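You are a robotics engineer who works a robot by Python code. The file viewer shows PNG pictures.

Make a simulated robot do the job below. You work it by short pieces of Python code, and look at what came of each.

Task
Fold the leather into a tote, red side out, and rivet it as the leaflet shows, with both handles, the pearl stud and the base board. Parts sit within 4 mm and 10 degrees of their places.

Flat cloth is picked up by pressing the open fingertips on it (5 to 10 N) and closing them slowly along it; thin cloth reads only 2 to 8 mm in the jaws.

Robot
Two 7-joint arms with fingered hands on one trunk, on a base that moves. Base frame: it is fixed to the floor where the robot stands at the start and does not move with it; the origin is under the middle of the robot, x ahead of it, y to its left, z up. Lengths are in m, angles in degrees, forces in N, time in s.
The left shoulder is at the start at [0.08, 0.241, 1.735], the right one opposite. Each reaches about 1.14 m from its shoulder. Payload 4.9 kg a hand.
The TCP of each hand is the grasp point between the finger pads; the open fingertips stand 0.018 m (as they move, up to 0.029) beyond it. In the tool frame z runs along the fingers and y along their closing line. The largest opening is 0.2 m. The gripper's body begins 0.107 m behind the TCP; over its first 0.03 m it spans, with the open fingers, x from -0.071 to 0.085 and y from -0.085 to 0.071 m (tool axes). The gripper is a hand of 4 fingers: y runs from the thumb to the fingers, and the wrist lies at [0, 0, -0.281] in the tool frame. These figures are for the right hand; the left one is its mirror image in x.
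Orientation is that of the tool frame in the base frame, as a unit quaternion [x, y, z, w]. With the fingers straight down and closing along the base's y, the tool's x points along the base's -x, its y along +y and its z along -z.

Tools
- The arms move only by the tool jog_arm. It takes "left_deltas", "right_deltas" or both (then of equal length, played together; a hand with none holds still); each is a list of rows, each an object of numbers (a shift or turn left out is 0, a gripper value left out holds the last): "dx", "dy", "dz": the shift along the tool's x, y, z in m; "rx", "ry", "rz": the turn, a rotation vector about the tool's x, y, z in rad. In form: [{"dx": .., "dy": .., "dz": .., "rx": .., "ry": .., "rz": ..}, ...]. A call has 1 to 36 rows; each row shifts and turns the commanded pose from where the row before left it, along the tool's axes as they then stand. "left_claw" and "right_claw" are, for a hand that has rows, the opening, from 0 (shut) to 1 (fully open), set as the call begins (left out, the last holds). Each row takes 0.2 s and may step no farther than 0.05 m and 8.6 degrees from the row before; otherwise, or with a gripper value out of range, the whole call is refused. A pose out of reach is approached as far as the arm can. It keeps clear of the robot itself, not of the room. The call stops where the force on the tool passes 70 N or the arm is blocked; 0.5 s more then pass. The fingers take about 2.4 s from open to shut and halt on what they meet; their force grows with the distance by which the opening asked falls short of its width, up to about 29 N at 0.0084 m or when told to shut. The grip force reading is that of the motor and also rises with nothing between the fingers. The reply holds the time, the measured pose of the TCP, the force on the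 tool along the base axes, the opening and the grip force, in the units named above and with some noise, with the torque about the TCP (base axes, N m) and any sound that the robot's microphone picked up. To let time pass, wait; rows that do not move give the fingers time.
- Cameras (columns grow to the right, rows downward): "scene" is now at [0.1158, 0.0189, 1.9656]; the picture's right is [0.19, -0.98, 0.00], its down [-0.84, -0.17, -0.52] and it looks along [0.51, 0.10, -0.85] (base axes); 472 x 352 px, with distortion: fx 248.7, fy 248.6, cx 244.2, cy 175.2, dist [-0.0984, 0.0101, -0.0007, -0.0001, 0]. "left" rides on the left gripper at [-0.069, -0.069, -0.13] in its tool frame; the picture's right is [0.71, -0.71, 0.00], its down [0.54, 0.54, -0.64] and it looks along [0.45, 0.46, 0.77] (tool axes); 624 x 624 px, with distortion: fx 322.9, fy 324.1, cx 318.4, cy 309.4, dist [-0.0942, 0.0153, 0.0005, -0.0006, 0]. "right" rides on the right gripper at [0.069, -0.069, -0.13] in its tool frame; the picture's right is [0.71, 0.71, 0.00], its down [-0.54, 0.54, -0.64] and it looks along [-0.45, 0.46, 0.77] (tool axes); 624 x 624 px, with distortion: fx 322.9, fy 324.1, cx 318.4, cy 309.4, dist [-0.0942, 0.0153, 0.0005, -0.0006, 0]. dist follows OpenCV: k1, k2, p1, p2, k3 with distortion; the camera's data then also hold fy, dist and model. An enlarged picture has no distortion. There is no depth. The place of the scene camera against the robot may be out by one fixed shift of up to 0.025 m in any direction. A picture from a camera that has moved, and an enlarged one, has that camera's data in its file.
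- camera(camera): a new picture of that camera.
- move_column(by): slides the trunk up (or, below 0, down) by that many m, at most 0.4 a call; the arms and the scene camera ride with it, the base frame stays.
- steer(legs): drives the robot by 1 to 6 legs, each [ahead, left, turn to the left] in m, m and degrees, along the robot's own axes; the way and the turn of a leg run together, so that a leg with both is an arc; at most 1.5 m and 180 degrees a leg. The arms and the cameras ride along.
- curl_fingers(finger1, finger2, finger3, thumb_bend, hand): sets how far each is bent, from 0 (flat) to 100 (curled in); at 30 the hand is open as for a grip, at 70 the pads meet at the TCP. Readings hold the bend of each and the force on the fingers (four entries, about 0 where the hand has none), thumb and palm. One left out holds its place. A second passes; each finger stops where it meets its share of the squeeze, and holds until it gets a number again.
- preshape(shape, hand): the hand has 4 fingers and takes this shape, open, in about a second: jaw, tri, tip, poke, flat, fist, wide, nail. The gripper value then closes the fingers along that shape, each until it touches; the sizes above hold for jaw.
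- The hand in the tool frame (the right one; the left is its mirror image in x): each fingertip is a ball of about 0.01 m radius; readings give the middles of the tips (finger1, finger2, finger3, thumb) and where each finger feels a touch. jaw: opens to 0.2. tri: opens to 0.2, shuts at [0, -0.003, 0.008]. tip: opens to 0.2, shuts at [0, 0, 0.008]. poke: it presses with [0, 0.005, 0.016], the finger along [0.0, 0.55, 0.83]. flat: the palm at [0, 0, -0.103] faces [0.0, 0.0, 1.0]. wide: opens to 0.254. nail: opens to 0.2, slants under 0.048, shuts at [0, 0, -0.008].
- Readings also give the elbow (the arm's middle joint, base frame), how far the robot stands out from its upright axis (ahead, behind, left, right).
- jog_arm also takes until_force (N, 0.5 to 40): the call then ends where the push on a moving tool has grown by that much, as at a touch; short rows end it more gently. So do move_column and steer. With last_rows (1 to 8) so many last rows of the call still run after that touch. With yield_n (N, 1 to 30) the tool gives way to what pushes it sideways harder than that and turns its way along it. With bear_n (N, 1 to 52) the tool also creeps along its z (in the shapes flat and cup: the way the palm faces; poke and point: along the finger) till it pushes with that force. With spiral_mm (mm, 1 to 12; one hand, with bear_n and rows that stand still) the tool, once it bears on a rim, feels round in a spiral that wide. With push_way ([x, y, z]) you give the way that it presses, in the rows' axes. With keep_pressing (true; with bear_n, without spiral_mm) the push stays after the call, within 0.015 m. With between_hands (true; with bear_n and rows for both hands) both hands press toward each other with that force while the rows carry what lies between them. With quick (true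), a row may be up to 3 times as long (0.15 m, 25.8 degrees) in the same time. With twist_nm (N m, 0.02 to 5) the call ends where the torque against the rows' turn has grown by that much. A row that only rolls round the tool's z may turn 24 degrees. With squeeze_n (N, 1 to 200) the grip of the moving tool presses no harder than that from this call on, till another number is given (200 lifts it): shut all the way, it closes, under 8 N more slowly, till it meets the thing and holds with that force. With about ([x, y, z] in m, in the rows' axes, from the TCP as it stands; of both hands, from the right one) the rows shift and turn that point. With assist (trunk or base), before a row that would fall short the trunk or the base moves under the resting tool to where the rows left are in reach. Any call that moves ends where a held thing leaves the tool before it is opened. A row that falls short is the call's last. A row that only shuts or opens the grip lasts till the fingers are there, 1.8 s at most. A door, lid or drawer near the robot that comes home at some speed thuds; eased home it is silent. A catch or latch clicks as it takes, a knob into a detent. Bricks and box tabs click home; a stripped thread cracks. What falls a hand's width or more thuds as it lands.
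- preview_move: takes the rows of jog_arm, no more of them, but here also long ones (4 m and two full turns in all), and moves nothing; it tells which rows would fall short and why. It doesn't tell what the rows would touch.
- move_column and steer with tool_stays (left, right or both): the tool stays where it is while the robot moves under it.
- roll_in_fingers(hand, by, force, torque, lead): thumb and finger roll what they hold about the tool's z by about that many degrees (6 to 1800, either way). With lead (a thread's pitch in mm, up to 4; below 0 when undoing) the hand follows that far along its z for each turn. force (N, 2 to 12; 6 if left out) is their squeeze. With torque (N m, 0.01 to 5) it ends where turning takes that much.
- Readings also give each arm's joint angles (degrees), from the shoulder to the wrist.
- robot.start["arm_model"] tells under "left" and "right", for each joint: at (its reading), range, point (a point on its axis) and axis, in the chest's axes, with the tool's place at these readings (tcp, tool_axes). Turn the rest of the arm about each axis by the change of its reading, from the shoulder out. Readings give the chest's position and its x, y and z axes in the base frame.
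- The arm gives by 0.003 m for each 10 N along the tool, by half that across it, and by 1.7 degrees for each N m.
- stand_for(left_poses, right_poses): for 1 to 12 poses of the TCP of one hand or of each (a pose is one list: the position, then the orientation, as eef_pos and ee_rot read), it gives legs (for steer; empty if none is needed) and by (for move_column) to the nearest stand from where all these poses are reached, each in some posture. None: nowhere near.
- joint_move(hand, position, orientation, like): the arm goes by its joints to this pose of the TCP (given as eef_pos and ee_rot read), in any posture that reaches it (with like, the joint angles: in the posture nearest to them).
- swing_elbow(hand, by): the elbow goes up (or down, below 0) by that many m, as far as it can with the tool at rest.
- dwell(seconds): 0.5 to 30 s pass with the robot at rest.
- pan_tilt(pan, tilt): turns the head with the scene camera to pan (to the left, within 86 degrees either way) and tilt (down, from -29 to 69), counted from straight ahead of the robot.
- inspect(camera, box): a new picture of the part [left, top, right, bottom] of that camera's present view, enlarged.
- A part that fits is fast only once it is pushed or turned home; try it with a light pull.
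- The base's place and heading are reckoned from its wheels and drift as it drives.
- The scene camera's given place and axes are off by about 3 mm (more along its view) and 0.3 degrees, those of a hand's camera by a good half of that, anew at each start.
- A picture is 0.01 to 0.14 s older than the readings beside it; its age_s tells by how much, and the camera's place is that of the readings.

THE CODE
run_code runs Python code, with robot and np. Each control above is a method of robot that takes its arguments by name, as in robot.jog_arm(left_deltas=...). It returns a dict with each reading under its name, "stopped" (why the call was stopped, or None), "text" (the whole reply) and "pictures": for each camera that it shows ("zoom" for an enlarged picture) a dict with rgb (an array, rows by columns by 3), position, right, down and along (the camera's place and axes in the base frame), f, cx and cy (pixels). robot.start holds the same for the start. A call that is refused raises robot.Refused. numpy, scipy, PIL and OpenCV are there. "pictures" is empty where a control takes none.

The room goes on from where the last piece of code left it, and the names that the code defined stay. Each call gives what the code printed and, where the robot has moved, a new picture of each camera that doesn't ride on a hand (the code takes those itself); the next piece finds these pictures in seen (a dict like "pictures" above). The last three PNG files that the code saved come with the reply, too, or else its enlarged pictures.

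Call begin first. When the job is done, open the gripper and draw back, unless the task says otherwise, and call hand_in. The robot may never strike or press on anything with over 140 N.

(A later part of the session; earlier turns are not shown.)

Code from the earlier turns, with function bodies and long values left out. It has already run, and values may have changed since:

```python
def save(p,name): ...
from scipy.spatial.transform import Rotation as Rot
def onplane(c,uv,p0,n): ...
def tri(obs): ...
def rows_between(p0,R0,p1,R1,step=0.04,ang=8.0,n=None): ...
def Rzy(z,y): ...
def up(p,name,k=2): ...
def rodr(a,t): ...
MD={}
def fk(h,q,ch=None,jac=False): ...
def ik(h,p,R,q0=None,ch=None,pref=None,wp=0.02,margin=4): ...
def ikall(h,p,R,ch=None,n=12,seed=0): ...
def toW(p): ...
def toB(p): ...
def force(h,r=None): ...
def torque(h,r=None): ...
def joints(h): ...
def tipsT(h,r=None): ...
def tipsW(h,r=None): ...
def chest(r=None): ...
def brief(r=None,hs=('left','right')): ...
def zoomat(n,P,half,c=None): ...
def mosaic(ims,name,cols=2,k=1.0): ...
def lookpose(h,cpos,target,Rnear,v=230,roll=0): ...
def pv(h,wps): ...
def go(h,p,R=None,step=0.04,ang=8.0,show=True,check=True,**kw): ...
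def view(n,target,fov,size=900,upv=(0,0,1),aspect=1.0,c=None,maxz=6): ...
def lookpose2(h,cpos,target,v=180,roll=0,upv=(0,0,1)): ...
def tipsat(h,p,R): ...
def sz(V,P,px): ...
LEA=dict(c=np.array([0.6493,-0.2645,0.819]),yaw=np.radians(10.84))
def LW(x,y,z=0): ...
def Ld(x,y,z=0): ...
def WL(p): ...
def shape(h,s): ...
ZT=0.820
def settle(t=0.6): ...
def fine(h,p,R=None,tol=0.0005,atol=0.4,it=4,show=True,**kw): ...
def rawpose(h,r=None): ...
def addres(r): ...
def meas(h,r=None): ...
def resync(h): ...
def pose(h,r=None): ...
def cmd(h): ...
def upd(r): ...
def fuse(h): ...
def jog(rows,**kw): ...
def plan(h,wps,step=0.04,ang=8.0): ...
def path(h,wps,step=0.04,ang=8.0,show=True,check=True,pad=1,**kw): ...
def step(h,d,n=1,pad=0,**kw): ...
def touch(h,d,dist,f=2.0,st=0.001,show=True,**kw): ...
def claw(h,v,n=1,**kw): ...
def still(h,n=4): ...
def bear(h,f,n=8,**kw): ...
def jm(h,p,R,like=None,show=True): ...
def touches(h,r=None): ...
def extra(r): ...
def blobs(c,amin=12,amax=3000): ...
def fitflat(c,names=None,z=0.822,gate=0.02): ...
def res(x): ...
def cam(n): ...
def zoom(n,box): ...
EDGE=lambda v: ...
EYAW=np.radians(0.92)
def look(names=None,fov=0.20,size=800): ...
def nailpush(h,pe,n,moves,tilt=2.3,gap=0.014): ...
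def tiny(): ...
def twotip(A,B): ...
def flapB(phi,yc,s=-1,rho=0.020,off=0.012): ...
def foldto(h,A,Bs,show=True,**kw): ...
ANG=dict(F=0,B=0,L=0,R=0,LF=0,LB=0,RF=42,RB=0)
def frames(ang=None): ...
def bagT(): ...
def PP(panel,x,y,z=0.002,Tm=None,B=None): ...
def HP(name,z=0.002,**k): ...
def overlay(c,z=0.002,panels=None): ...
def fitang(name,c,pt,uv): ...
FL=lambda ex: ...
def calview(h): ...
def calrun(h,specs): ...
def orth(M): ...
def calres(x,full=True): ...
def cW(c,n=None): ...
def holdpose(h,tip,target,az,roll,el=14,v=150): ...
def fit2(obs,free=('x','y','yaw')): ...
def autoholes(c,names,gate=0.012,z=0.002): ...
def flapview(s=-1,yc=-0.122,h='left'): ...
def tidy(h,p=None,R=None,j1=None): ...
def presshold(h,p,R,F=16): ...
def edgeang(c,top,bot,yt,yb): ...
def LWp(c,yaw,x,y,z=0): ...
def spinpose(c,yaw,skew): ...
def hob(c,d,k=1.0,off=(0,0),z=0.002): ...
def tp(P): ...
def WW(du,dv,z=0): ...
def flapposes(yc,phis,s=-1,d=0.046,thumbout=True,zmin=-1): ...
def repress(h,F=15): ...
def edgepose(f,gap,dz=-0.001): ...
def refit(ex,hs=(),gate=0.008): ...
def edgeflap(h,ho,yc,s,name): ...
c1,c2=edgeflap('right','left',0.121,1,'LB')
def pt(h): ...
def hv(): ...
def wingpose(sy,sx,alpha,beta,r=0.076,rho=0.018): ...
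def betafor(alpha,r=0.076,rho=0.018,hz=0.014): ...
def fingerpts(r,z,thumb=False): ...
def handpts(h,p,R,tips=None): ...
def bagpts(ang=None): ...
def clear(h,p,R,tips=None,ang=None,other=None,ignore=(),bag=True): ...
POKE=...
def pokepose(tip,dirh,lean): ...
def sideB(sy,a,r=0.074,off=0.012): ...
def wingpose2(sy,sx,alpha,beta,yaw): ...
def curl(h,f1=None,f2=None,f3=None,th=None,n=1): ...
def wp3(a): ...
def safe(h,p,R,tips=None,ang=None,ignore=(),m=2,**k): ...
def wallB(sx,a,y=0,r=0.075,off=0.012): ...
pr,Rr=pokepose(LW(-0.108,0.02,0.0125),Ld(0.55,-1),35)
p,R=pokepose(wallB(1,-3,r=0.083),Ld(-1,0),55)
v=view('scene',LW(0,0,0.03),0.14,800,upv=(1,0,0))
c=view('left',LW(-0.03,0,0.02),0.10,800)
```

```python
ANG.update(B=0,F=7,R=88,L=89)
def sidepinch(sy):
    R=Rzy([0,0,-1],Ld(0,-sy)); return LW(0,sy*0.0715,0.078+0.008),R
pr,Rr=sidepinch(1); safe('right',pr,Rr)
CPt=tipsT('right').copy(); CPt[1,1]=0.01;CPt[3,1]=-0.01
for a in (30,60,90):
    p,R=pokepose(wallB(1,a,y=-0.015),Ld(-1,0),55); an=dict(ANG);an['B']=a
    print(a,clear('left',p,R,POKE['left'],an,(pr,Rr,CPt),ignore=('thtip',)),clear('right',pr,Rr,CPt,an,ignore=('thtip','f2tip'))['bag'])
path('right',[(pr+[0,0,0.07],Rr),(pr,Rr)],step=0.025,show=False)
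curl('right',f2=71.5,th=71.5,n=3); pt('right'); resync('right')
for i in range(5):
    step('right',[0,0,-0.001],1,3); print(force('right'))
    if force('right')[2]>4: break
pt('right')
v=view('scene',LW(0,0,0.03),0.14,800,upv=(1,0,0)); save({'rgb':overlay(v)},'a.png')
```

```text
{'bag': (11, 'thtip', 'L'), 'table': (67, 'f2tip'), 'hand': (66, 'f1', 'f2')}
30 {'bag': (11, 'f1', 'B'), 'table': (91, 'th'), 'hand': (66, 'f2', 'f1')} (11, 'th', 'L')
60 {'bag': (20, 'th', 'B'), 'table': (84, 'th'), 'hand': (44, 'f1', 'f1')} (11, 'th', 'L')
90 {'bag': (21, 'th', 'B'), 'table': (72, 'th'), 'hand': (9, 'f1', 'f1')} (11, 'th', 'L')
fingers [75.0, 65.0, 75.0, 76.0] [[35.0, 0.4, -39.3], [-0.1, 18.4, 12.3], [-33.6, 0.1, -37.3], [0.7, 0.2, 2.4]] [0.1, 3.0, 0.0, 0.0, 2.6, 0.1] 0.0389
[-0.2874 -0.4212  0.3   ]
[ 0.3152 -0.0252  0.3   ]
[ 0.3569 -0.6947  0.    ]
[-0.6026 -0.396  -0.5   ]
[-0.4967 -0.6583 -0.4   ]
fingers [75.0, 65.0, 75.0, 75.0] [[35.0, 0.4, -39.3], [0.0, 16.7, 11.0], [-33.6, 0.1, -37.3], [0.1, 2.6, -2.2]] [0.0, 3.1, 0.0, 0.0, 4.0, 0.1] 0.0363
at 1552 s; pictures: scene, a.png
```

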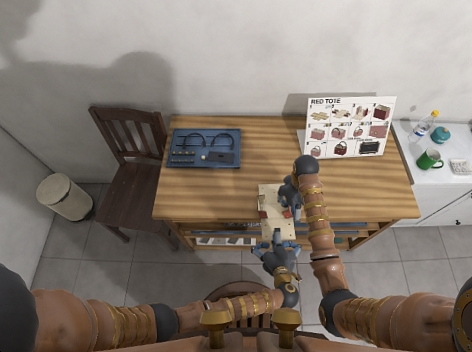

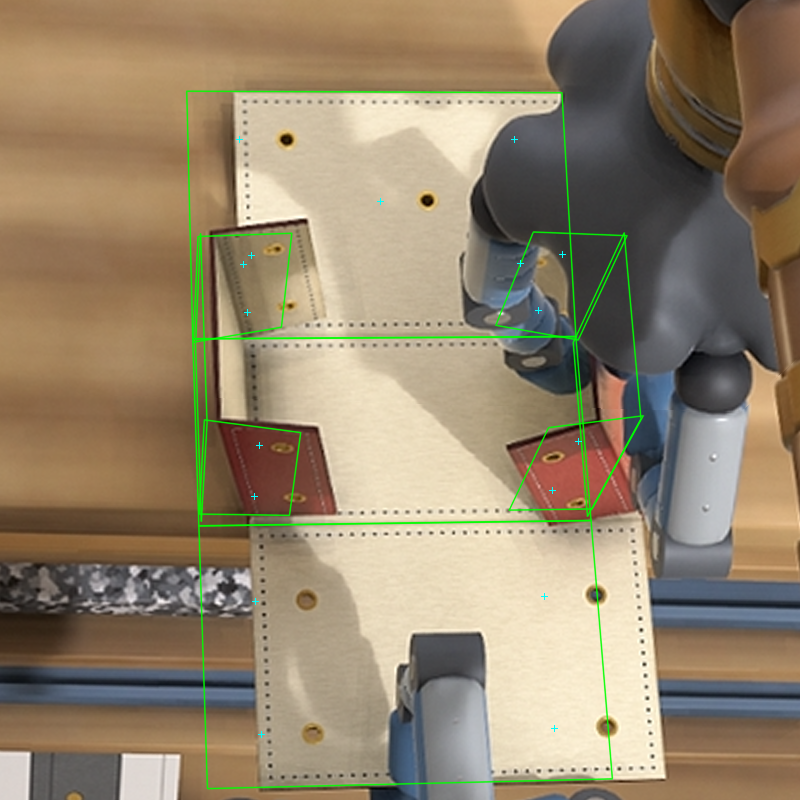

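```python
step('right',[0,0,0.005],3)
curl('right',f2=62,th=62,n=3); pt('right'); resync('right')
step('right',[0,0,0.07],4); go('right',cmd('right')[0]+[0,-0.18,0.04],show=False)
shape('right','poke'); settle(3)
LEA['c'][1]-=0.018
v=view('scene',LW(0,0,0.03),0.14,900,upv=(1,0,0))
ob=autoholes(v,['F_topR','F_topL','F_mid','B_topR','B_topL','B_lowR','B_lowL'],0.008); fit2(ob,('x','y','yaw','F'))
save({'rgb':overlay(v)},'a.png')
```

```text
fingers [75.0, 62.0, 75.0, 63.0] [[35.0, 0.4, -39.3], [-0.4, 29.5, 8.0], [-33.6, 0.1, -37.3], [0.2, -26.2, 7.1]] [0.0, 0.0, 0.0, 0.1, 0.0, 0.1] 0.0485
c [ 0.5873 -0.2725  0.82  ] yaw -176.93 {'F': np.float64(7.2), 'B': 0, 'L': 89, 'R': 88, 'LF': 85, 'LB': 85, 'RF': 86, 'RB': 83} res mm [0.2 0.1 0.1 0.2 0.4 0.3 0.3]
at 1563 s; pictures: scene, a.png
```

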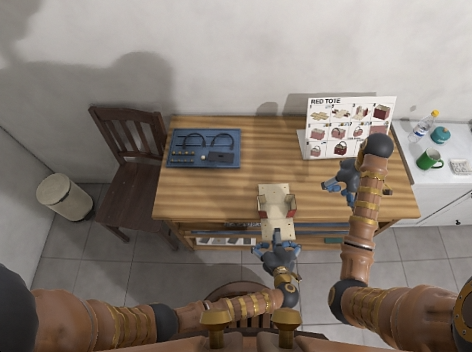

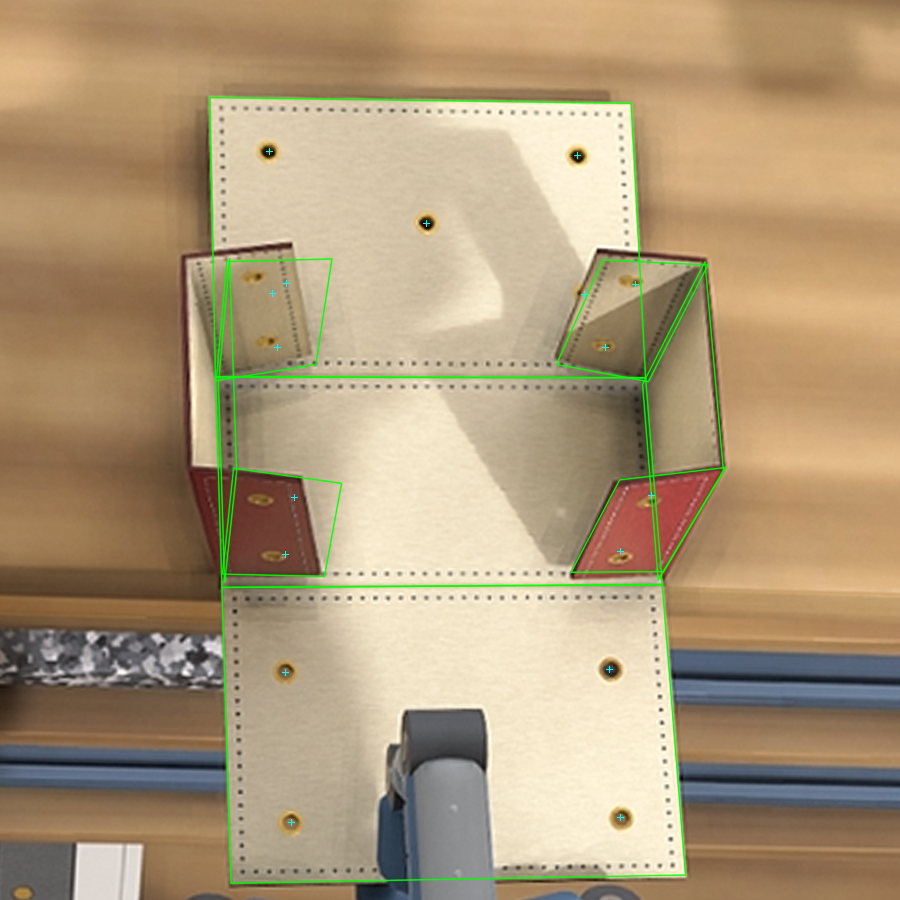

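```python
ANG['R']=81
pr,Rr=pokepose(LW(0,0.072-0.007,0.0955+0.0105),Ld(0,-1),55); safe('right',pr,Rr,POKE['right'],ignore=('thtip',))
for a in (60,90):
    p,R=pokepose(wallB(1,a,y=-0.01),Ld(-1,0),55); an=dict(ANG);an['B']=a
    print(a,clear('left',p,R,POKE['left'],an,(pr,Rr,POKE['right']),ignore=('thtip',)),clear('right',pr,Rr,POKE['right'],an,ignore=('thtip',))['bag'])
go('right',pr+[0,0,0.05],Rr,show=False)
presshold('right',pr,Rr,F=7)
v=view('scene',LW(0,0,0.03),0.14,700,upv=(1,0,0)); c=view('right',LW(0,0.07,0.085),0.05,700); mosaic([overlay(v),overlay(c)],'a.png')
```

```text
{'bag': (5, 'th', 'L'), 'table': (92, 'th'), 'hand': (112, 'f1', 'f2')}
60 {'bag': (20, 'th', 'B'), 'table': (83, 'th'), 'hand': (55, 'f1', 'f1')} (5, 'th', 'L')
90 {'bag': (21, 'th', 'B'), 'table': (72, 'th'), 'hand': (23, 'f1', 'f1')} (5, 'th', 'L')
t=1570.0 stopped=None
 right: p=[ 0.5901 -0.3438  0.9266] z=[-0.044  0.819 -0.571] y=[-0.033  0.57   0.821] F=[-1.   0.7  9. ] w=0.0 gf=0.0 ff=[0.0, 0.1, 0.1, 0.1, 8.6, 0.0] j=[26, 7, -3, 74, 50, -105, -113]
 left_mean force: [-0.09, -0.3, -0.35] | right_mean force: [-1.1, -0.59, 7.57] | right_touch: [-, -, -, [-0.0001, -0.0088, 0.009]]
at 1570 s; pictures: scene, a.png
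```

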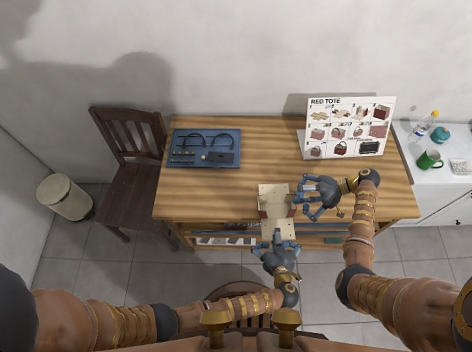

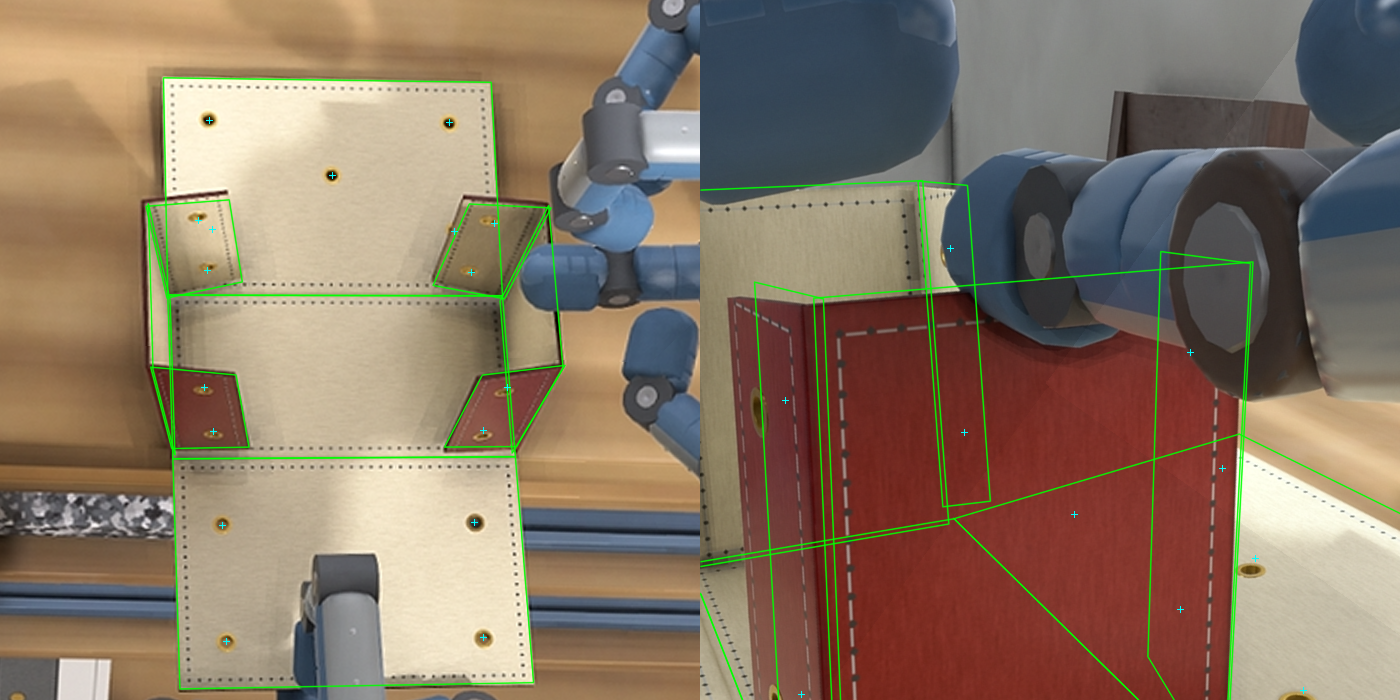

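```python
def raisewall(sx,h='left'):
    path(h,[pokepose(wallB(sx,a,y=sx*-0.01,r=np.interp(a,[0,60],[0.083,0.072])),Ld(-sx,0),55) for a in np.arange(0,86,5)],step=0.006,ang=3,pad=2)
    for a in (87,88.5,90,91,92,93,94):
        r=go(h,*pokepose(wallB(sx,a,y=sx*-0.01,r=0.072),Ld(-sx,0),55),pad=3,show=False); f=r[h+'_finger forces'][4]; print(a,f,force(h))
        if f>1.8: break
raisewall(1); ANG['B']=90
v=view('scene',LW(0,0,0.03),0.12,700,upv=(1,0,0)); c=view('left',LW(0.035,0,0.05),0.10,700); mosaic([overlay(v),overlay(c)],'a.png')
```

```text
t=1578.5 stopped=None
 left: p=[ 0.5265 -0.2653  0.8958] z=[ 0.818  0.045 -0.574] y=[0.573 0.032 0.819] F=[-0.8 -0.3  0.1] w=0.0 gf=0.0 ff=[0.0, 0.1, 0.0, 0.1, 0.4, 0.0] j=[-34, -4, -31, 81, -59, -65, 88]
 left_mean force: [-0.51, -0.27, -0.37] | left_touch: [-, -, -, [0.0007, 0.006, 0.0152]] | right_mean force: [-0.33, 0.05, 11.89] | right_touch: [-, -, -, [0.0002, -0.0085, 0.0097]]
87 0.3 [-0.5159  1.0881  0.6   ]
88.5 0.3 [-0.8536  0.0364 -0.5   ]
90 0.3 [-1.0377  0.1146 -0.6   ]
91 0.3 [-0.5497 -0.5271  0.4   ]
92 0.3 [-0.7477 -0.2258 -0.3   ]
93 0.4 [-0.3682  0.1563 -0.2   ]
94 0.5 [ 0.   0.  -0.6]
at 1586 s; pictures: scene, a.png
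```

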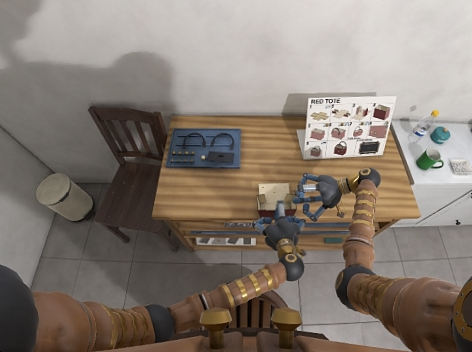

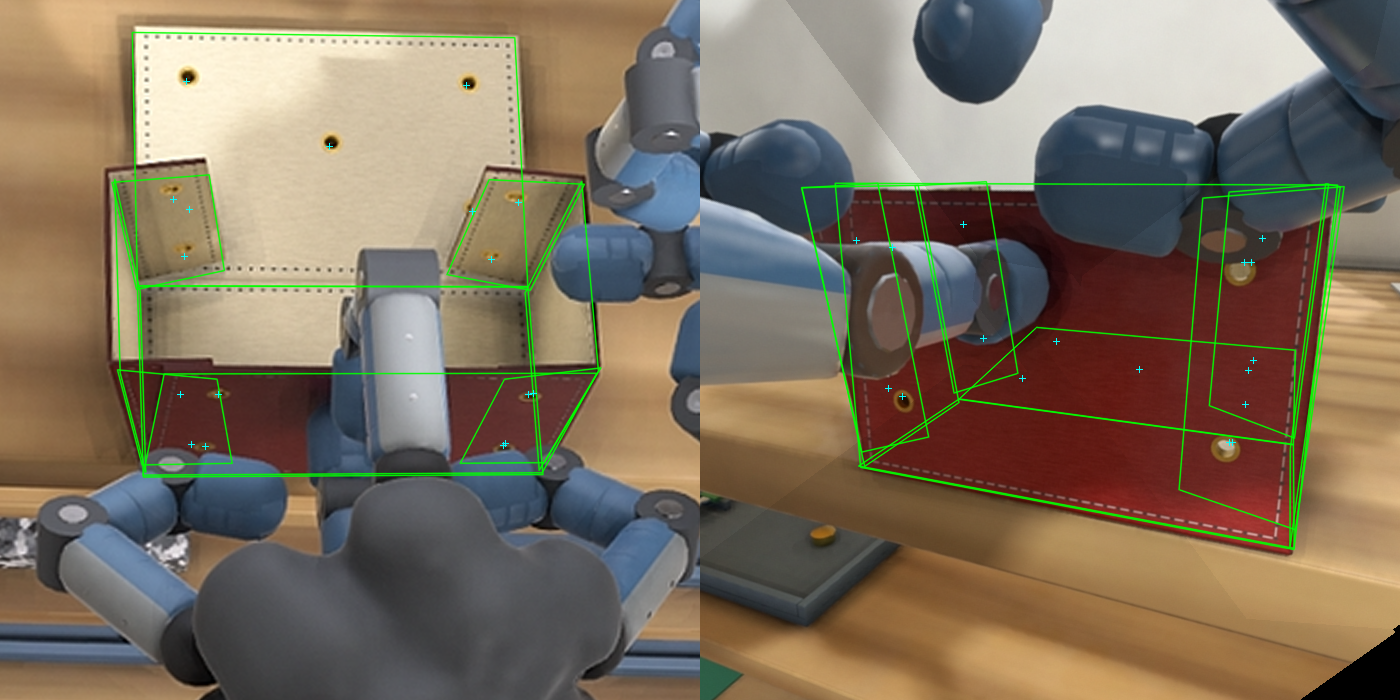

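```python
settle(30); settle(10)
path('left',[pokepose(wallB(1,a,y=-0.01,r=0.072),Ld(-1,0),55) for a in (85,75,65,55,48)],step=0.006,ang=3,pad=2,show=False)
settle(3); step('left',Ld(0.05,0,0),3)
step('right',[0,0,0.008],2); step('right',Ld(0,0.03,0.03),2); resync('right'); go('right',cmd('right')[0]+[0,-0.12,0.05],show=False)
go('left',cmd('left')[0]+[0,0.22,0.14],show=False)
ANG['B']=70
v=view('scene',LW(0,0,0.03),0.13,900,upv=(1,0,0))
ob=autoholes(v,['F_topR','F_topL','F_mid'],0.008); fit2(ob,('x','y','yaw'))
save({'rgb':overlay(v)},'a.png')
```

```text
c [ 0.5897 -0.2721  0.82  ] yaw -178.4 {'F': np.float64(7.2), 'B': 70, 'L': 89, 'R': 81, 'LF': 85, 'LB': 85, 'RF': 86, 'RB': 83} res mm [0.2 0.1 0.2]
at 1639 s; pictures: scene, a.png
```

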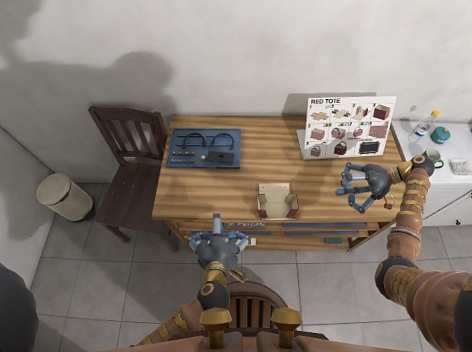

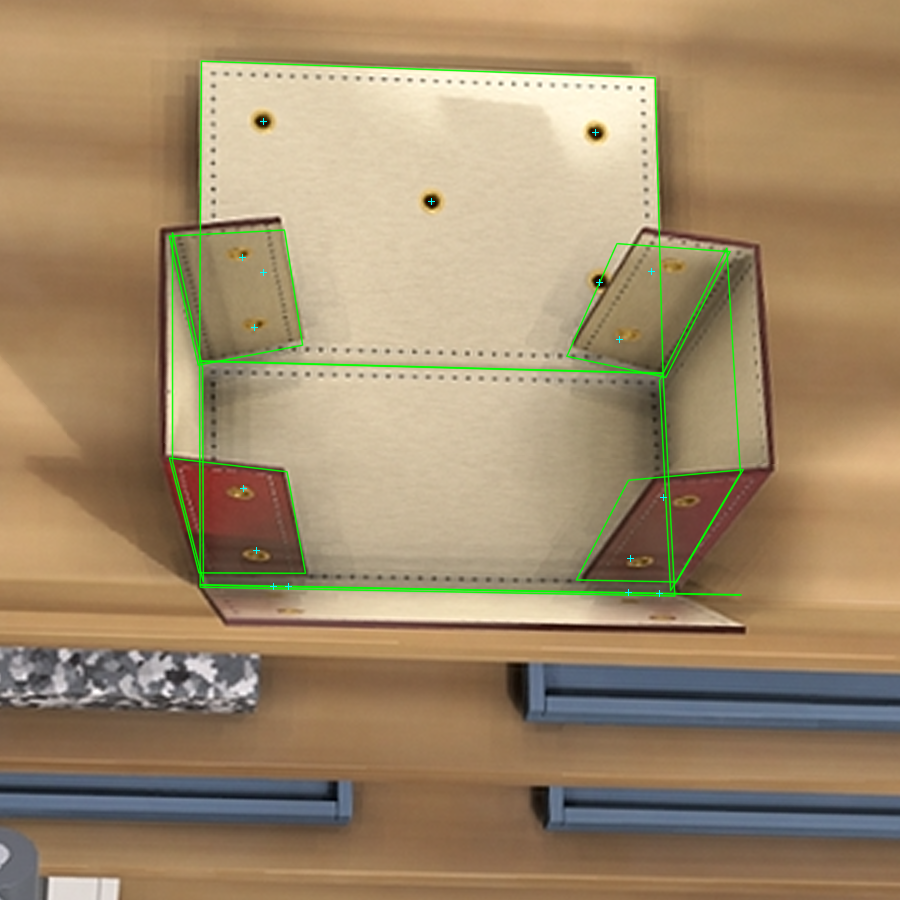

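```python
ANG.update(B=65,L=84,R=79)
shape('right','tip'); claw('right',1.0,6)
R=Rzy([0,0,-1],Ld(0,-1)); p=LW(-0.011,0,0.070+0.008); safe('right',p,R,m=1)
tidy('right',p+[0,0,0.09],R); go('right',p,R,step=0.02,show=False)
r=claw('right',0.0,12,squeeze_n=4); pt('right'); brief(hs=('right',))
step('right',[0,0,0.015],5,3); brief(hs=('right',))
c=view('right',LW(0,0,0.04),0.11,700,upv=(1,0,0)); v=view('scene',LW(0,0,0.03),0.13,700,upv=(1,0,0)); mosaic([v,c],'a.png')
```

```text
{'bag': (7, 'f2', 'R'), 'table': (59, 'f2tip'), 'hand': (167, 'f1', 'f1')}
t=1647.4 stopped=None
 right: p=[ 0.6009 -0.2716  0.9882] z=[ 0.001  0.001 -1.   ] y=[-0.025  1.     0.001] F=[-0.7 -0.3  0.3] w=0.1996 gf=0.0 ff=[0.1, 0.0, 0.0, 0.0, 0.0, 0.0] j=[-6, 2, -7, 105, 0, -107, -78]
tip [0.0, 51.0, 1.0, 52.0] [[138.6, 0.1, -7.1], [-0.4, 54.9, 7.8], [-139.0, 0.2, -6.5], [0.3, -56.5, 8.3]] [0.1, 3.1, 0.0, 0.1, 3.0, 0.0] 0.0923
t=1654.7 stopped=None
 right: p=[ 0.6007 -0.2729  0.8977] z=[-0.001  0.001 -1.   ] y=[-0.026  1.     0.001] F=[0.8 0.  0.8] w=0.0923 gf=4.1 ff=[0.1, 3.1, 0.0, 0.1, 3.0, 0.0] j=[-6, 1, -7, 93, 0, -94, -79]
 left_mean force: [-0.02, -0.11, 0.02] | right_mean force: [-0.04, 0.1, 0.1] | right_touch: [-, [0.0006, 0.0491, 0.0109], -, [-0.0004, -0.0479, 0.0106]]
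t=1656.5 stopped=None
 right: p=[ 0.6006 -0.2726  0.9128] z=[-0.001  0.001 -1.   ] y=[-0.029  1.     0.001] F=[-0.3 -0.2 -0.8] w=0.0923 gf=4.4 ff=[0.1, 3.0, 0.1, 0.1, 3.0, 0.0] j=[-6, 1, -7, 95, 0, -96, -78]
 left_mean force: [-0.25, -0.02, 0.11] | right_mean force: [-0.15, 0.1, -0.23] | right_touch: [-, [-0.0001, 0.0491, 0.0112], -, [0.0002, -0.0477, 0.0112]]
at 1657 s; pictures: scene, a.png
```

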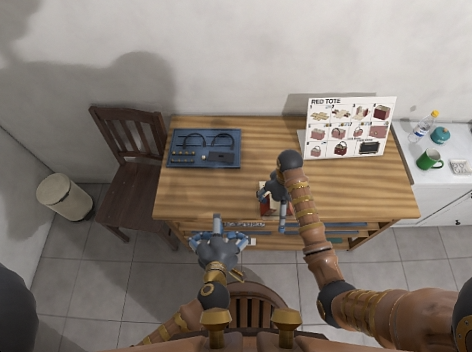

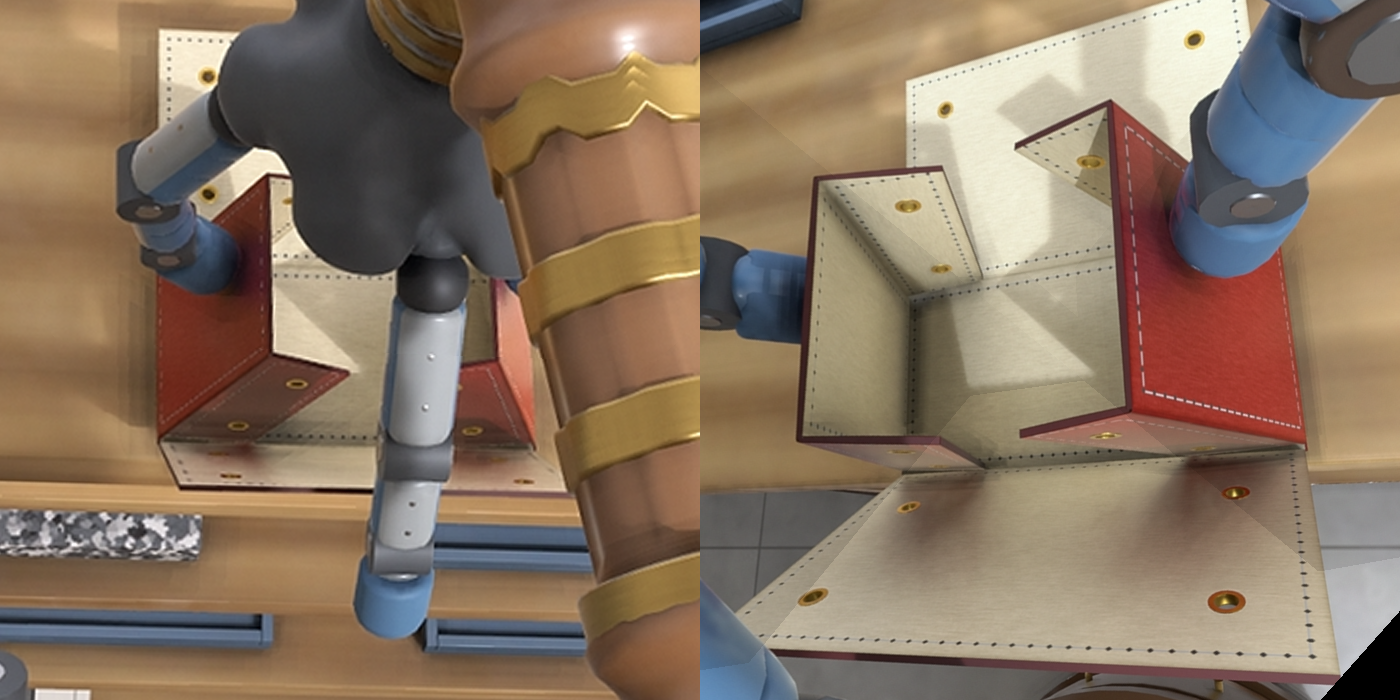

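```python
p,R=cmd('right'); dyaw=(EYAW-LEA['yaw'])%(2*np.pi)-2*np.pi; print(np.degrees(dyaw))
pm=np.array([0.65,-0.26,p[2]]); cnew=np.array([EDGE(-0.26)+0.0025+0.042,-0.26,ZT])
wps=[(pm,R)]+[(pm,Rot.from_euler('z',dyaw*t)*R) for t in (0.33,0.66,1.0)]
LEA['c']=cnew; LEA['yaw']=EYAW
pe=LW(-0.011,0,0.078); Re=wps[-1][1]
path('right',wps+[(pe+[0,0,0.015],Re)],step=0.01,ang=4)
go('right',pe,Re,step=0.003,pad=3); settle(25)
claw('right',1.0,8,squeeze_n=200); step('right',[0,0,0.09],4); go('right',[0.6,-0.55,1.03],show=False)
ANG.update(L=90,R=90,F=5)
v=view('scene',LW(0,0,0.03),0.14,900,upv=(1,0,0))
ob=autoholes(v,['F_topR','F_topL','F_mid','F_lowR','F_lowL'],0.01); fit2(ob,('x','y','yaw','F'))
save({'rgb':overlay(v)},'a.png')
```

```text
-180.67737626524578
t=1669.3 stopped=None
 right: p=[ 0.5883 -0.2604  0.9135] z=[ 0.    -0.006 -1.   ] y=[ 0.022 -1.     0.006] F=[ 0.1 -0.6 -1.3] w=0.0922 gf=3.9 ff=[0.0, 2.9, 0.1, 0.0, 3.0, 0.0] j=[-18, 0, 4, 97, 0, -96, 104]
 right_touch: [-, [-0.0006, 0.0478, 0.0108], -, [-0.0011, -0.0476, 0.0108]]
t=1671.2 stopped=None
 right: p=[ 0.5875 -0.26    0.8981] z=[ 0.003  0.    -1.   ] y=[ 0.015 -1.    -0.   ] F=[-1.3  0.   0.9] w=0.0923 gf=3.6 ff=[0.0, 3.7, 0.0, 0.0, 3.5, 0.1] j=[-18, 0, 4, 95, 0, -94, 104]
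 left_mean force: [0.11, -0.05, -0.09] | right_mean force: [-0.81, -0.61, 0.88] | right_touch: [-, [-0.0001, 0.0477, 0.0105], -, [0.0002, -0.0475, 0.0117]]
c [ 0.5973 -0.2594  0.82  ] yaw 0.57 {'F': np.float64(2.6), 'B': 65, 'L': 90, 'R': 90, 'LF': 85, 'LB': 85, 'RF': 86, 'RB': 83} res mm [0.1 0.1 0.2]
at 1704 s; pictures: scene, a.png
```

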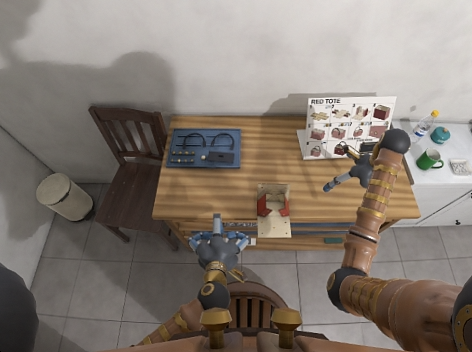

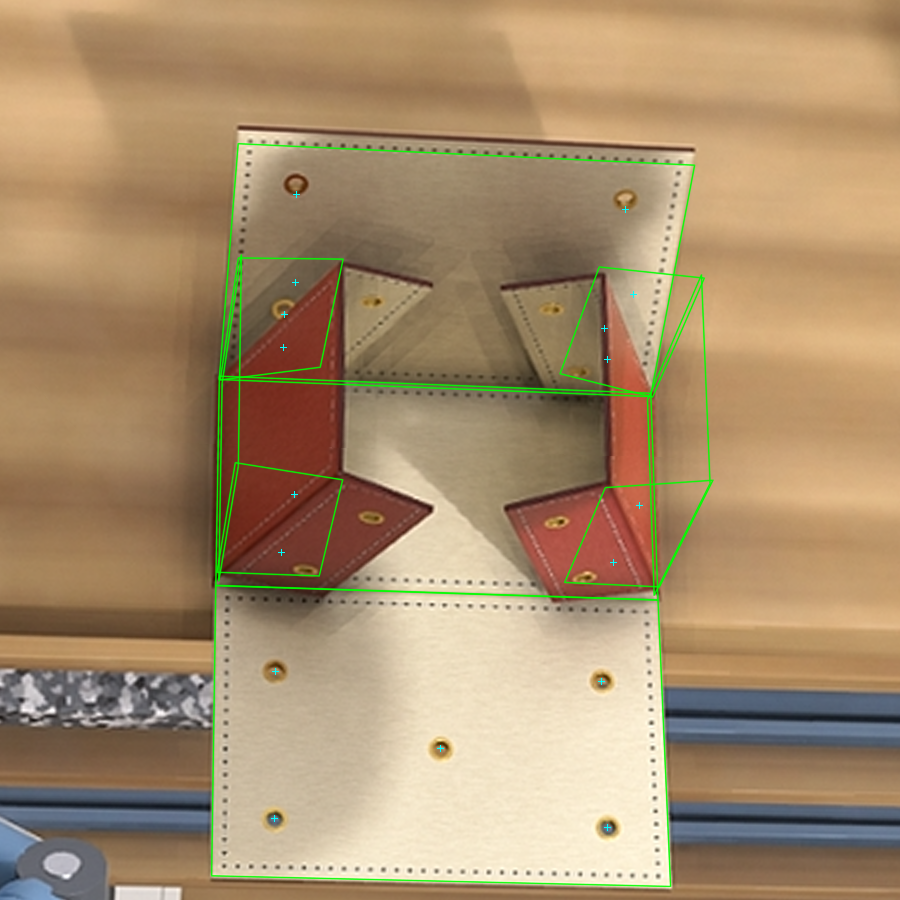

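```python
ANG.update(L=108,R=108,B=61)
claw('right',0.02/0.2,6)
R=Rzy([0,0,-1],Ld(0,-1)); p=LW(0,0,0.082+0.008); safe('right',p,R,m=1)
path('right',[(p+[0,0,0.06],R),(p,R)],step=0.025,show=False)
for w in (0.05,0.07,0.084):
    r=claw('right',w/0.2,4); pt('right')
ANG.update(L=90,R=90)
c1=view('right',LW(0,0,0.04),0.11,700,upv=(1,0,0))
claw('right',0.03/0.2,6); settle(3)
c2=view('right',LW(0,0,0.04),0.11,700,upv=(1,0,0)); mosaic([overlay(c1),overlay(c2)],'a.png')
```

```text
{'bag': (-1, 'f2', 'R'), 'table': (70, 'f2tip'), 'hand': (148, 'f3', 'f1')}
Traceback (most recent call last):
  File "code99", line 4, in <module>
    R=Rzy([0,0,-1],Ld(0,-1)); p=LW(0,0,0.082+0.008); safe('right',p,R,m=1)
                                                     ~~~~^^^^^^^^^^^^^^^^^
  File "code86", line 5, in safe
    assert all(x[0]>=m for x in c.values()),c
           ~~~^^^^^^^^^^^^^^^^^^^^^^^^^^^^^
AssertionError: {'bag': (-1, 'f2', 'R'), 'table': (70, 'f2tip'), 'hand': (148, 'f3', 'f1')}
at 1708 s; pictures: scene
```

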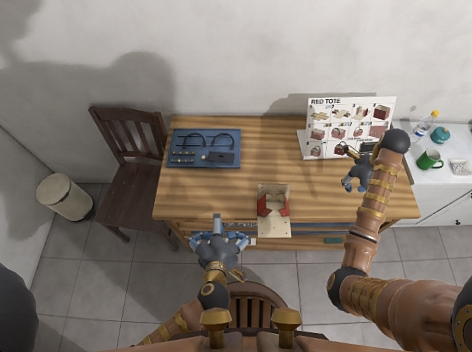

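```python
claw('right',0.008/0.2,4)
p=LW(0,0,0.084+0.008); safe('right',p,R,m=1)
path('right',[(p+[0,0,0.06],R),(p,R)],step=0.025,show=False)
for w in (0.05,0.07,0.086):
    r=claw('right',w/0.2,4); pt('right')
ANG.update(L=90,R=90)
c1=view('right',LW(0,0,0.04),0.11,700,upv=(1,0,0))
claw('right',0.03/0.2,6); settle(3)
c2=view('right',LW(0,0,0.04),0.11,700,upv=(1,0,0)); mosaic([overlay(c1),overlay(c2)],'a.png')
```

```text
{'bag': (5, 'th', 'L'), 'table': (73, 'f2tip'), 'hand': (147, 'f3', 'f1')}
tip [0.0, 60.0, 0.0, 60.0] [[145.7, -0.1, -12.9], [0.9, 34.2, 8.0], [-145.6, -0.4, -13.1], [0.4, -35.4, 8.4]] [0.1, 5.9, 0.0, 0.1, 0.0, 0.0] 0.0493
tip [0.0, 56.0, 0.0, 56.0] [[145.7, -0.1, -12.9], [0.0, 45.6, 8.2], [-145.6, -0.4, -13.1], [-0.5, -44.6, 7.8]] [0.0, 0.1, 0.0, 0.0, 0.0, 0.0] 0.0704
tip [0.0, 53.0, 0.0, 53.0] [[145.7, -0.1, -12.9], [0.5, 52.5, 7.4], [-145.6, -0.4, -13.1], [-0.3, -52.5, 7.0]] [0.1, 0.0, 0.0, 0.0, 0.0, 0.0] 0.086
at 1724 s; pictures: scene, a.png
```

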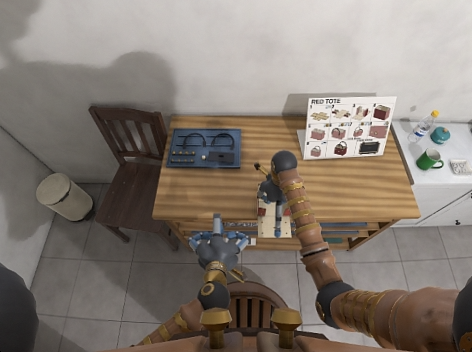

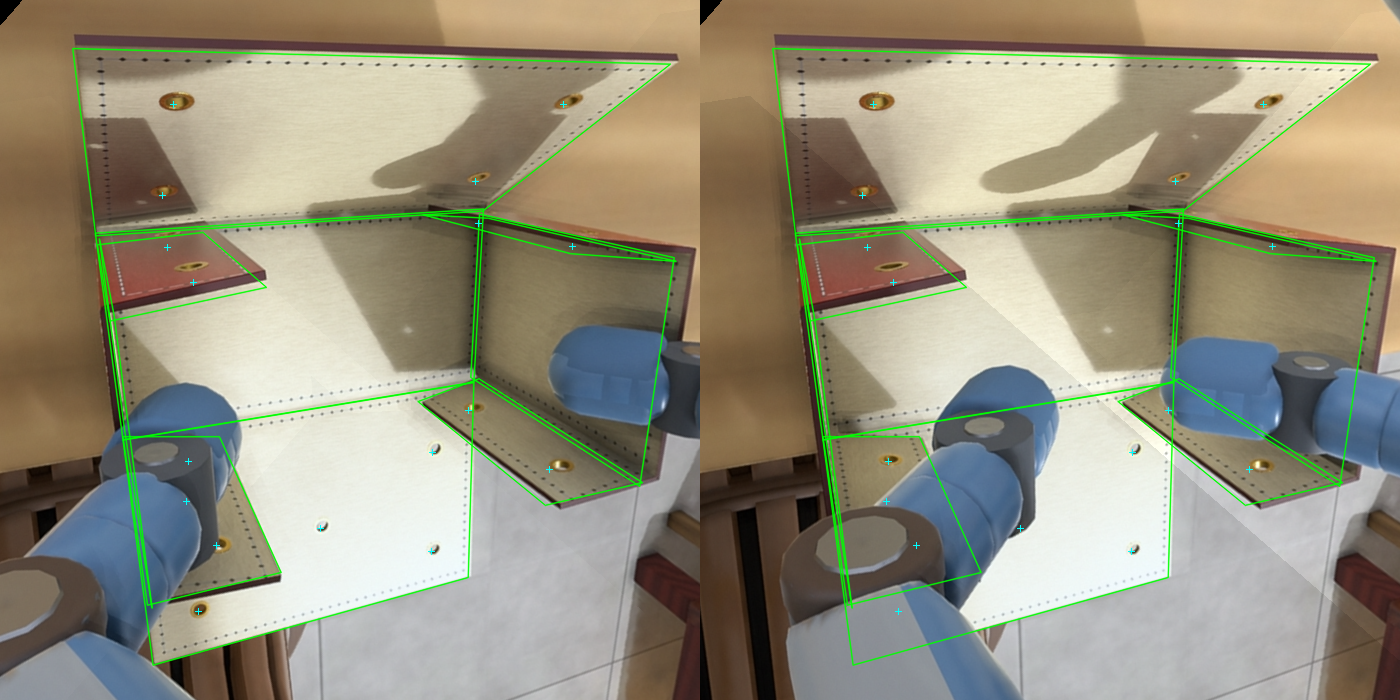

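```python
ANG.update(L=90,R=87,B=61)
step('right',[0,0,0.09],4); go('right',[0.6,-0.52,1.03],show=False)
v=view('scene',LW(0,0,0.03),0.14,900,upv=(1,0,0))
ob=autoholes(v,['F_topR','F_topL','F_mid','F_lowR','F_lowL'],0.01); fit2(ob,('x','y','yaw'))
shape('right','poke')
pr,Rr=pokepose(LW(0,-0.0755+0.007,0.0955+0.0105),Ld(0,1),55); safe('right',pr,Rr,POKE['right'],ignore=('thtip',))
tidy('right',pr+[0,-0.04,0.07],Rr); go('right',pr+[0,0,0.04],Rr,show=False)
presshold('right',pr,Rr,F=8)
p,R=pokepose(wallB(-1,-2,y=0.01,r=0.083),Ld(1,0),55); safe('left',p,R,POKE['left'],ignore=('thtip',))
path('left',[(p+Ld(-0.04,0.10,0.06),R),(p+Ld(-0.04,0.02,0),R),(p+Ld(-0.04,0,0),R)],show=False); repress('right',8)
v=view('scene',LW(0,0,0.03),0.16,800,upv=(1,0,0)); save({'rgb':overlay(v)},'a.png')
```

```text
c [ 0.5974 -0.2595  0.82  ] yaw 0.53 {'F': np.float64(2.6), 'B': 61, 'L': 90, 'R': 87, 'LF': 85, 'LB': 85, 'RF': 86, 'RB': 83} res mm [0.1 0.2 0.2]
{'bag': (5, 'th', 'R'), 'table': (92, 'th'), 'hand': (254, 'f2', 'f1')}
t=1734.4 stopped=None
 right: p=[ 0.5988 -0.375   1.0005] z=[-0.008  0.819 -0.574] y=[-0.007  0.574  0.819] F=[ 0.3  0.6 -0.2] w=0.0001 gf=0.0 ff=[0.0, 0.0, 0.0, 0.1, 0.1, 0.0] j=[35, 7, -8, 85, 53, -112, -105]
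t=1741.0 stopped=None
 right: p=[ 0.5993 -0.3347  0.9276] z=[-0.007  0.819 -0.573] y=[-0.005  0.573  0.819] F=[-1.8 -0.4  7.4] w=0.0001 gf=0.1 ff=[0.1, 0.0, 0.0, 0.0, 8.1, 0.1] j=[32, 6, -10, 75, 52, -102, -110]
 left_mean force: [0.01, 0.08, -0.05] | right_mean force: [-0.2, -0.85, 6.78] | right_touch: [-, -, -, [0.0001, -0.0088, 0.0078]]
{'bag': (10, 'f3', 'F'), 'table': (86, 'f2'), 'hand': (109, 'f2', 'f1')}
hold [-1.7 -0.1 12.7]
at 1744 s; pictures: scene, a.png
```

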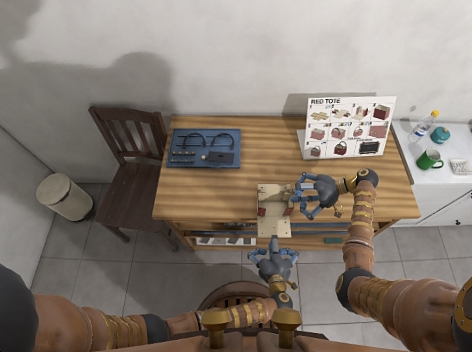

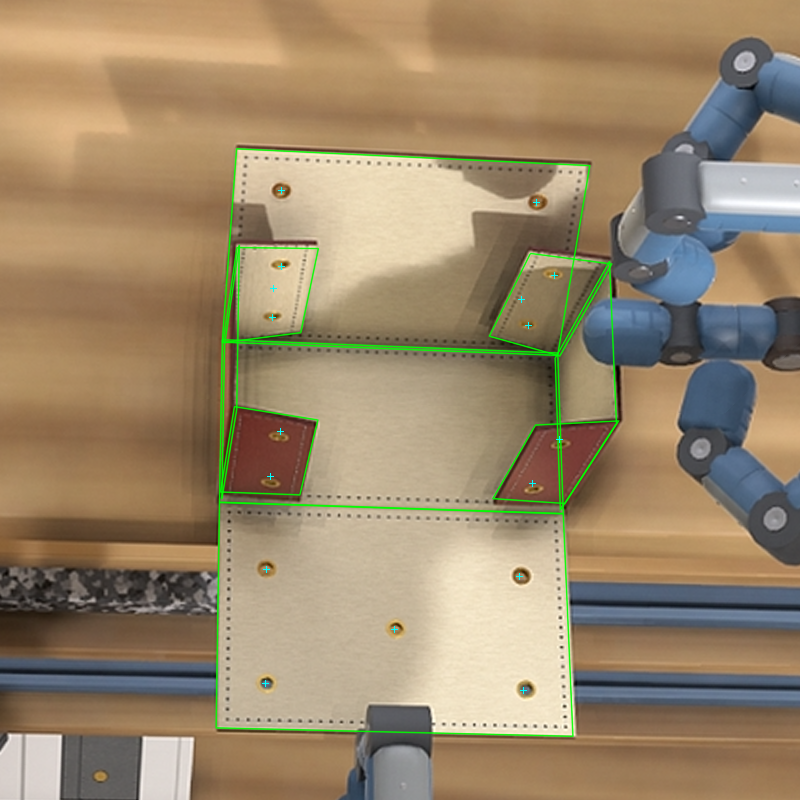

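```python
go('left',p,R,step=0.01,show=False)
raisewall(-1); ANG['F']=90
settle(30); settle(10)
c=view('left',LW(-0.035,0,0.05),0.10,700)
path('left',[pokepose(wallB(-1,a,y=0.01,r=0.072),Ld(1,0),55) for a in (85,75,65,55,48)],step=0.006,ang=3,pad=2,show=False)
settle(3); step('left',Ld(-0.05,0,0),3)
step('right',[0,0,0.008],2); step('right',Ld(0,-0.03,0.03),2); resync('right'); go('right',cmd('right')[0]+[0,-0.12,0.05],show=False)
go('left',cmd('left')[0]+[0,0.25,0.14],show=False)
oc=overlay(c); ANG['F']=64
v=view('scene',LW(0,0,0.03),0.12,700,upv=(1,0,0)); mosaic([oc,overlay(v)],'a.png')
```

```text
t=1752.7 stopped=None
 left: p=[ 0.5368 -0.25    0.8963] z=[ 0.82   0.007 -0.573] y=[0.573 0.003 0.82 ] F=[ 0.5 -0.2  0.3] w=0.0 gf=0.1 ff=[0.0, 0.1, 0.0, 0.1, 0.5, 0.1] j=[-32, -7, -29, 84, -60, -59, 84]
 left_mean force: [-0.28, -0.52, 0.47] | left_touch: [-, -, -, [-0.0004, 0.0055, 0.0141]] | right_mean force: [-0.14, -0.23, 12.54] | right_touch: [-, -, -, [0.0, -0.0091, 0.0098]]
87 0.5 [-0.4185 -0.4742  0.3   ]
88.5 0.5 [-0.5132  0.3265  0.2   ]
90 0.5 [-1.2192 -0.5688 -0.8   ]
91 0.4 [-0.3934 -0.1589 -0.3   ]
92 0.4 [-0.8119 -0.6331  0.    ]
93 0.8 [-1.551   0.4411 -0.3   ]
94 2.5 [-2.996   0.6199 -0.6   ]
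at 1813 s; pictures: scene, a.png
```

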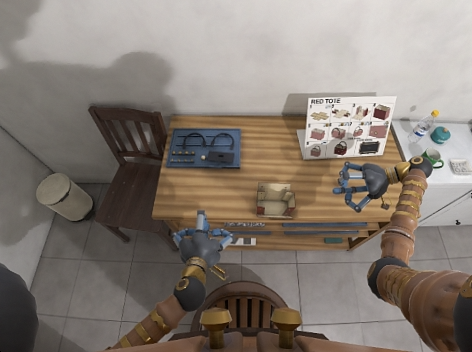

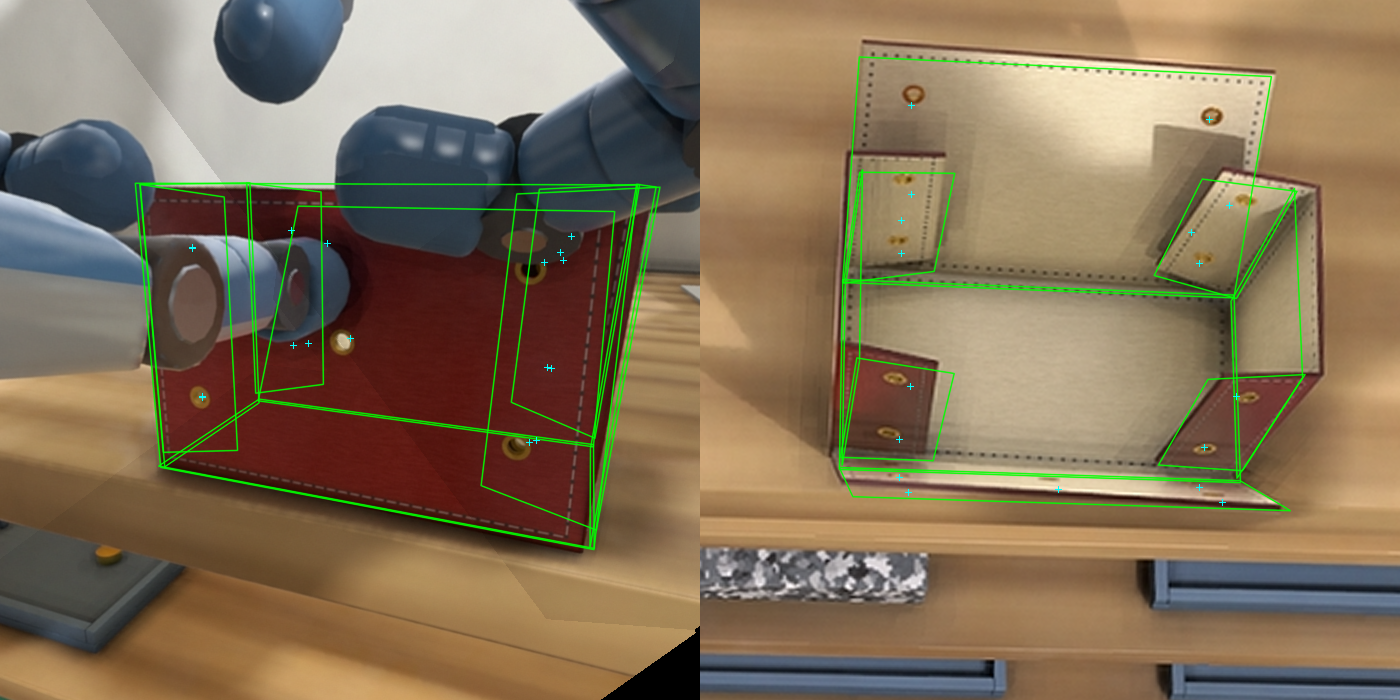

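```python
LEA['c'][:2]+=[0.003,0.001]
cp,cR=chest(); print(cp)
def best(h,p,R,ch,n=8):
    out=[]
    for q in ikall(h,np.array(p,float),R,ch,n=n):
        m=MD[h]['rng']; out.append((round(np.minimum(q-m[:,0],m[:,1]-q).min()),np.round(q).astype(int).tolist()))
    return sorted(out,reverse=True)[:2]
for dz in (-0.08,-0.13,-0.18):
    ch=(cp+[0,0,dz],cR); print('dz',dz)
    for nm,P in (('b0',[0.876,0.222,0.84]),('s3',[0.831,0.127,0.84]),('handle',[0.99,0.13,0.84])):
        print('  L',nm,best('left',P,Rzy([0,0,-1],[1,0,0]),ch))
    for v_ in (-0.2,-0.32):
        print('  L ins',v_,best('left',[0.59,v_+0.05,0.895],Rzy([0,0,-1],[0,1,0]),ch))
        print('  R cage',v_,best('right',[0.535,v_,0.857],Rzy([1,0,0],[0,0,1]),ch))
tiny()
```

```text
[ 0.0656 -0.1418  1.6338]
dz -0.08
  L b0 [(9, [10, 55, -10, 11, 9, -65, -8]), (9, [7, 55, 17, 11, -15, -65, -11])]
  L s3 [(33, [11, 36, -20, 48, 12, -82, 3]), (32, [1, 35, 0, 48, 0, -83, -2])]
  L handle []
  L ins -0.2 [(16, [-91, 28, 86, 95, -28, -97, 92]), (11, [-25, 8, -5, 95, 1, -104, 120])]
  R cage -0.2 [(45, [-60, -19, 1, 76, -107, -65, 127]), (36, [21, -30, -29, 76, 8, 42, -20])]
  L ins -0.32 [(16, [-75, 22, 48, 84, -16, -99, 116]), (14, [-26, 18, -18, 84, 6, -101, 134])]
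  R cage -0.32 [(36, [7, -30, -10, 81, 3, 39, -7]), (35, [-72, -31, 11, 81, -103, -66, 133])]
dz -0.13
  L b0 [(33, [8, 45, 0, 37, 0, -82, -10])]
  L s3 [(24, [1, 33, 0, 57, 0, -91, -2]), (22, [-24, 75, 125, 58, 84, 53, 143])]
  L handle []
  L ins -0.2 [(13, [-91, 31, 85, 101, -32, -102, 89]), (5, [-27, 10, -3, 101, 1, -110, 119])]
  R cage -0.2 [(43, [-59, -23, 0, 87, -105, -63, 120]), (31, [21, -35, -28, 87, 6, 35, -20])]
  L ins -0.32 [(15, [-87, 34, 71, 89, -32, -100, 103]), (8, [-23, 19, -23, 89, 8, -107, 136])]
  R cage -0.32 [(32, [7, -34, -9, 92, 2, 32, -7]), (31, [-68, -35, 10, 92, -102, -63, 127])]
dz -0.18
  L b0 [(24, [8, 43, 0, 47, 0, -91, -10])]
  L s3 [(22, [-27, 80, 125, 65, 84, 55, 140]), (17, [11, 34, -18, 65, 10, -98, 4])]
  L handle []
  L ins -0.2 [(4, [27, 27, -74, 105, 28, -111, 145]), (4, [-87, 27, 74, 106, -28, -111, 93])]
  R cage -0.2 [(40, [-56, -26, -1, 97, -102, -60, 113]), (27, [21, -39, -27, 97, 3, 29, -20])]
  L ins -0.32 [(8, [-85, 33, 65, 94, -31, -107, 103]), (4, [-5, 26, -47, 94, 20, -111, 146])]
  R cage -0.32 [(28, [8, -38, -10, 101, 2, 26, -7]), (28, [-64, -38, 9, 101, -101, -59, 121])]
at 1813 s; pictures: tiny.png
```

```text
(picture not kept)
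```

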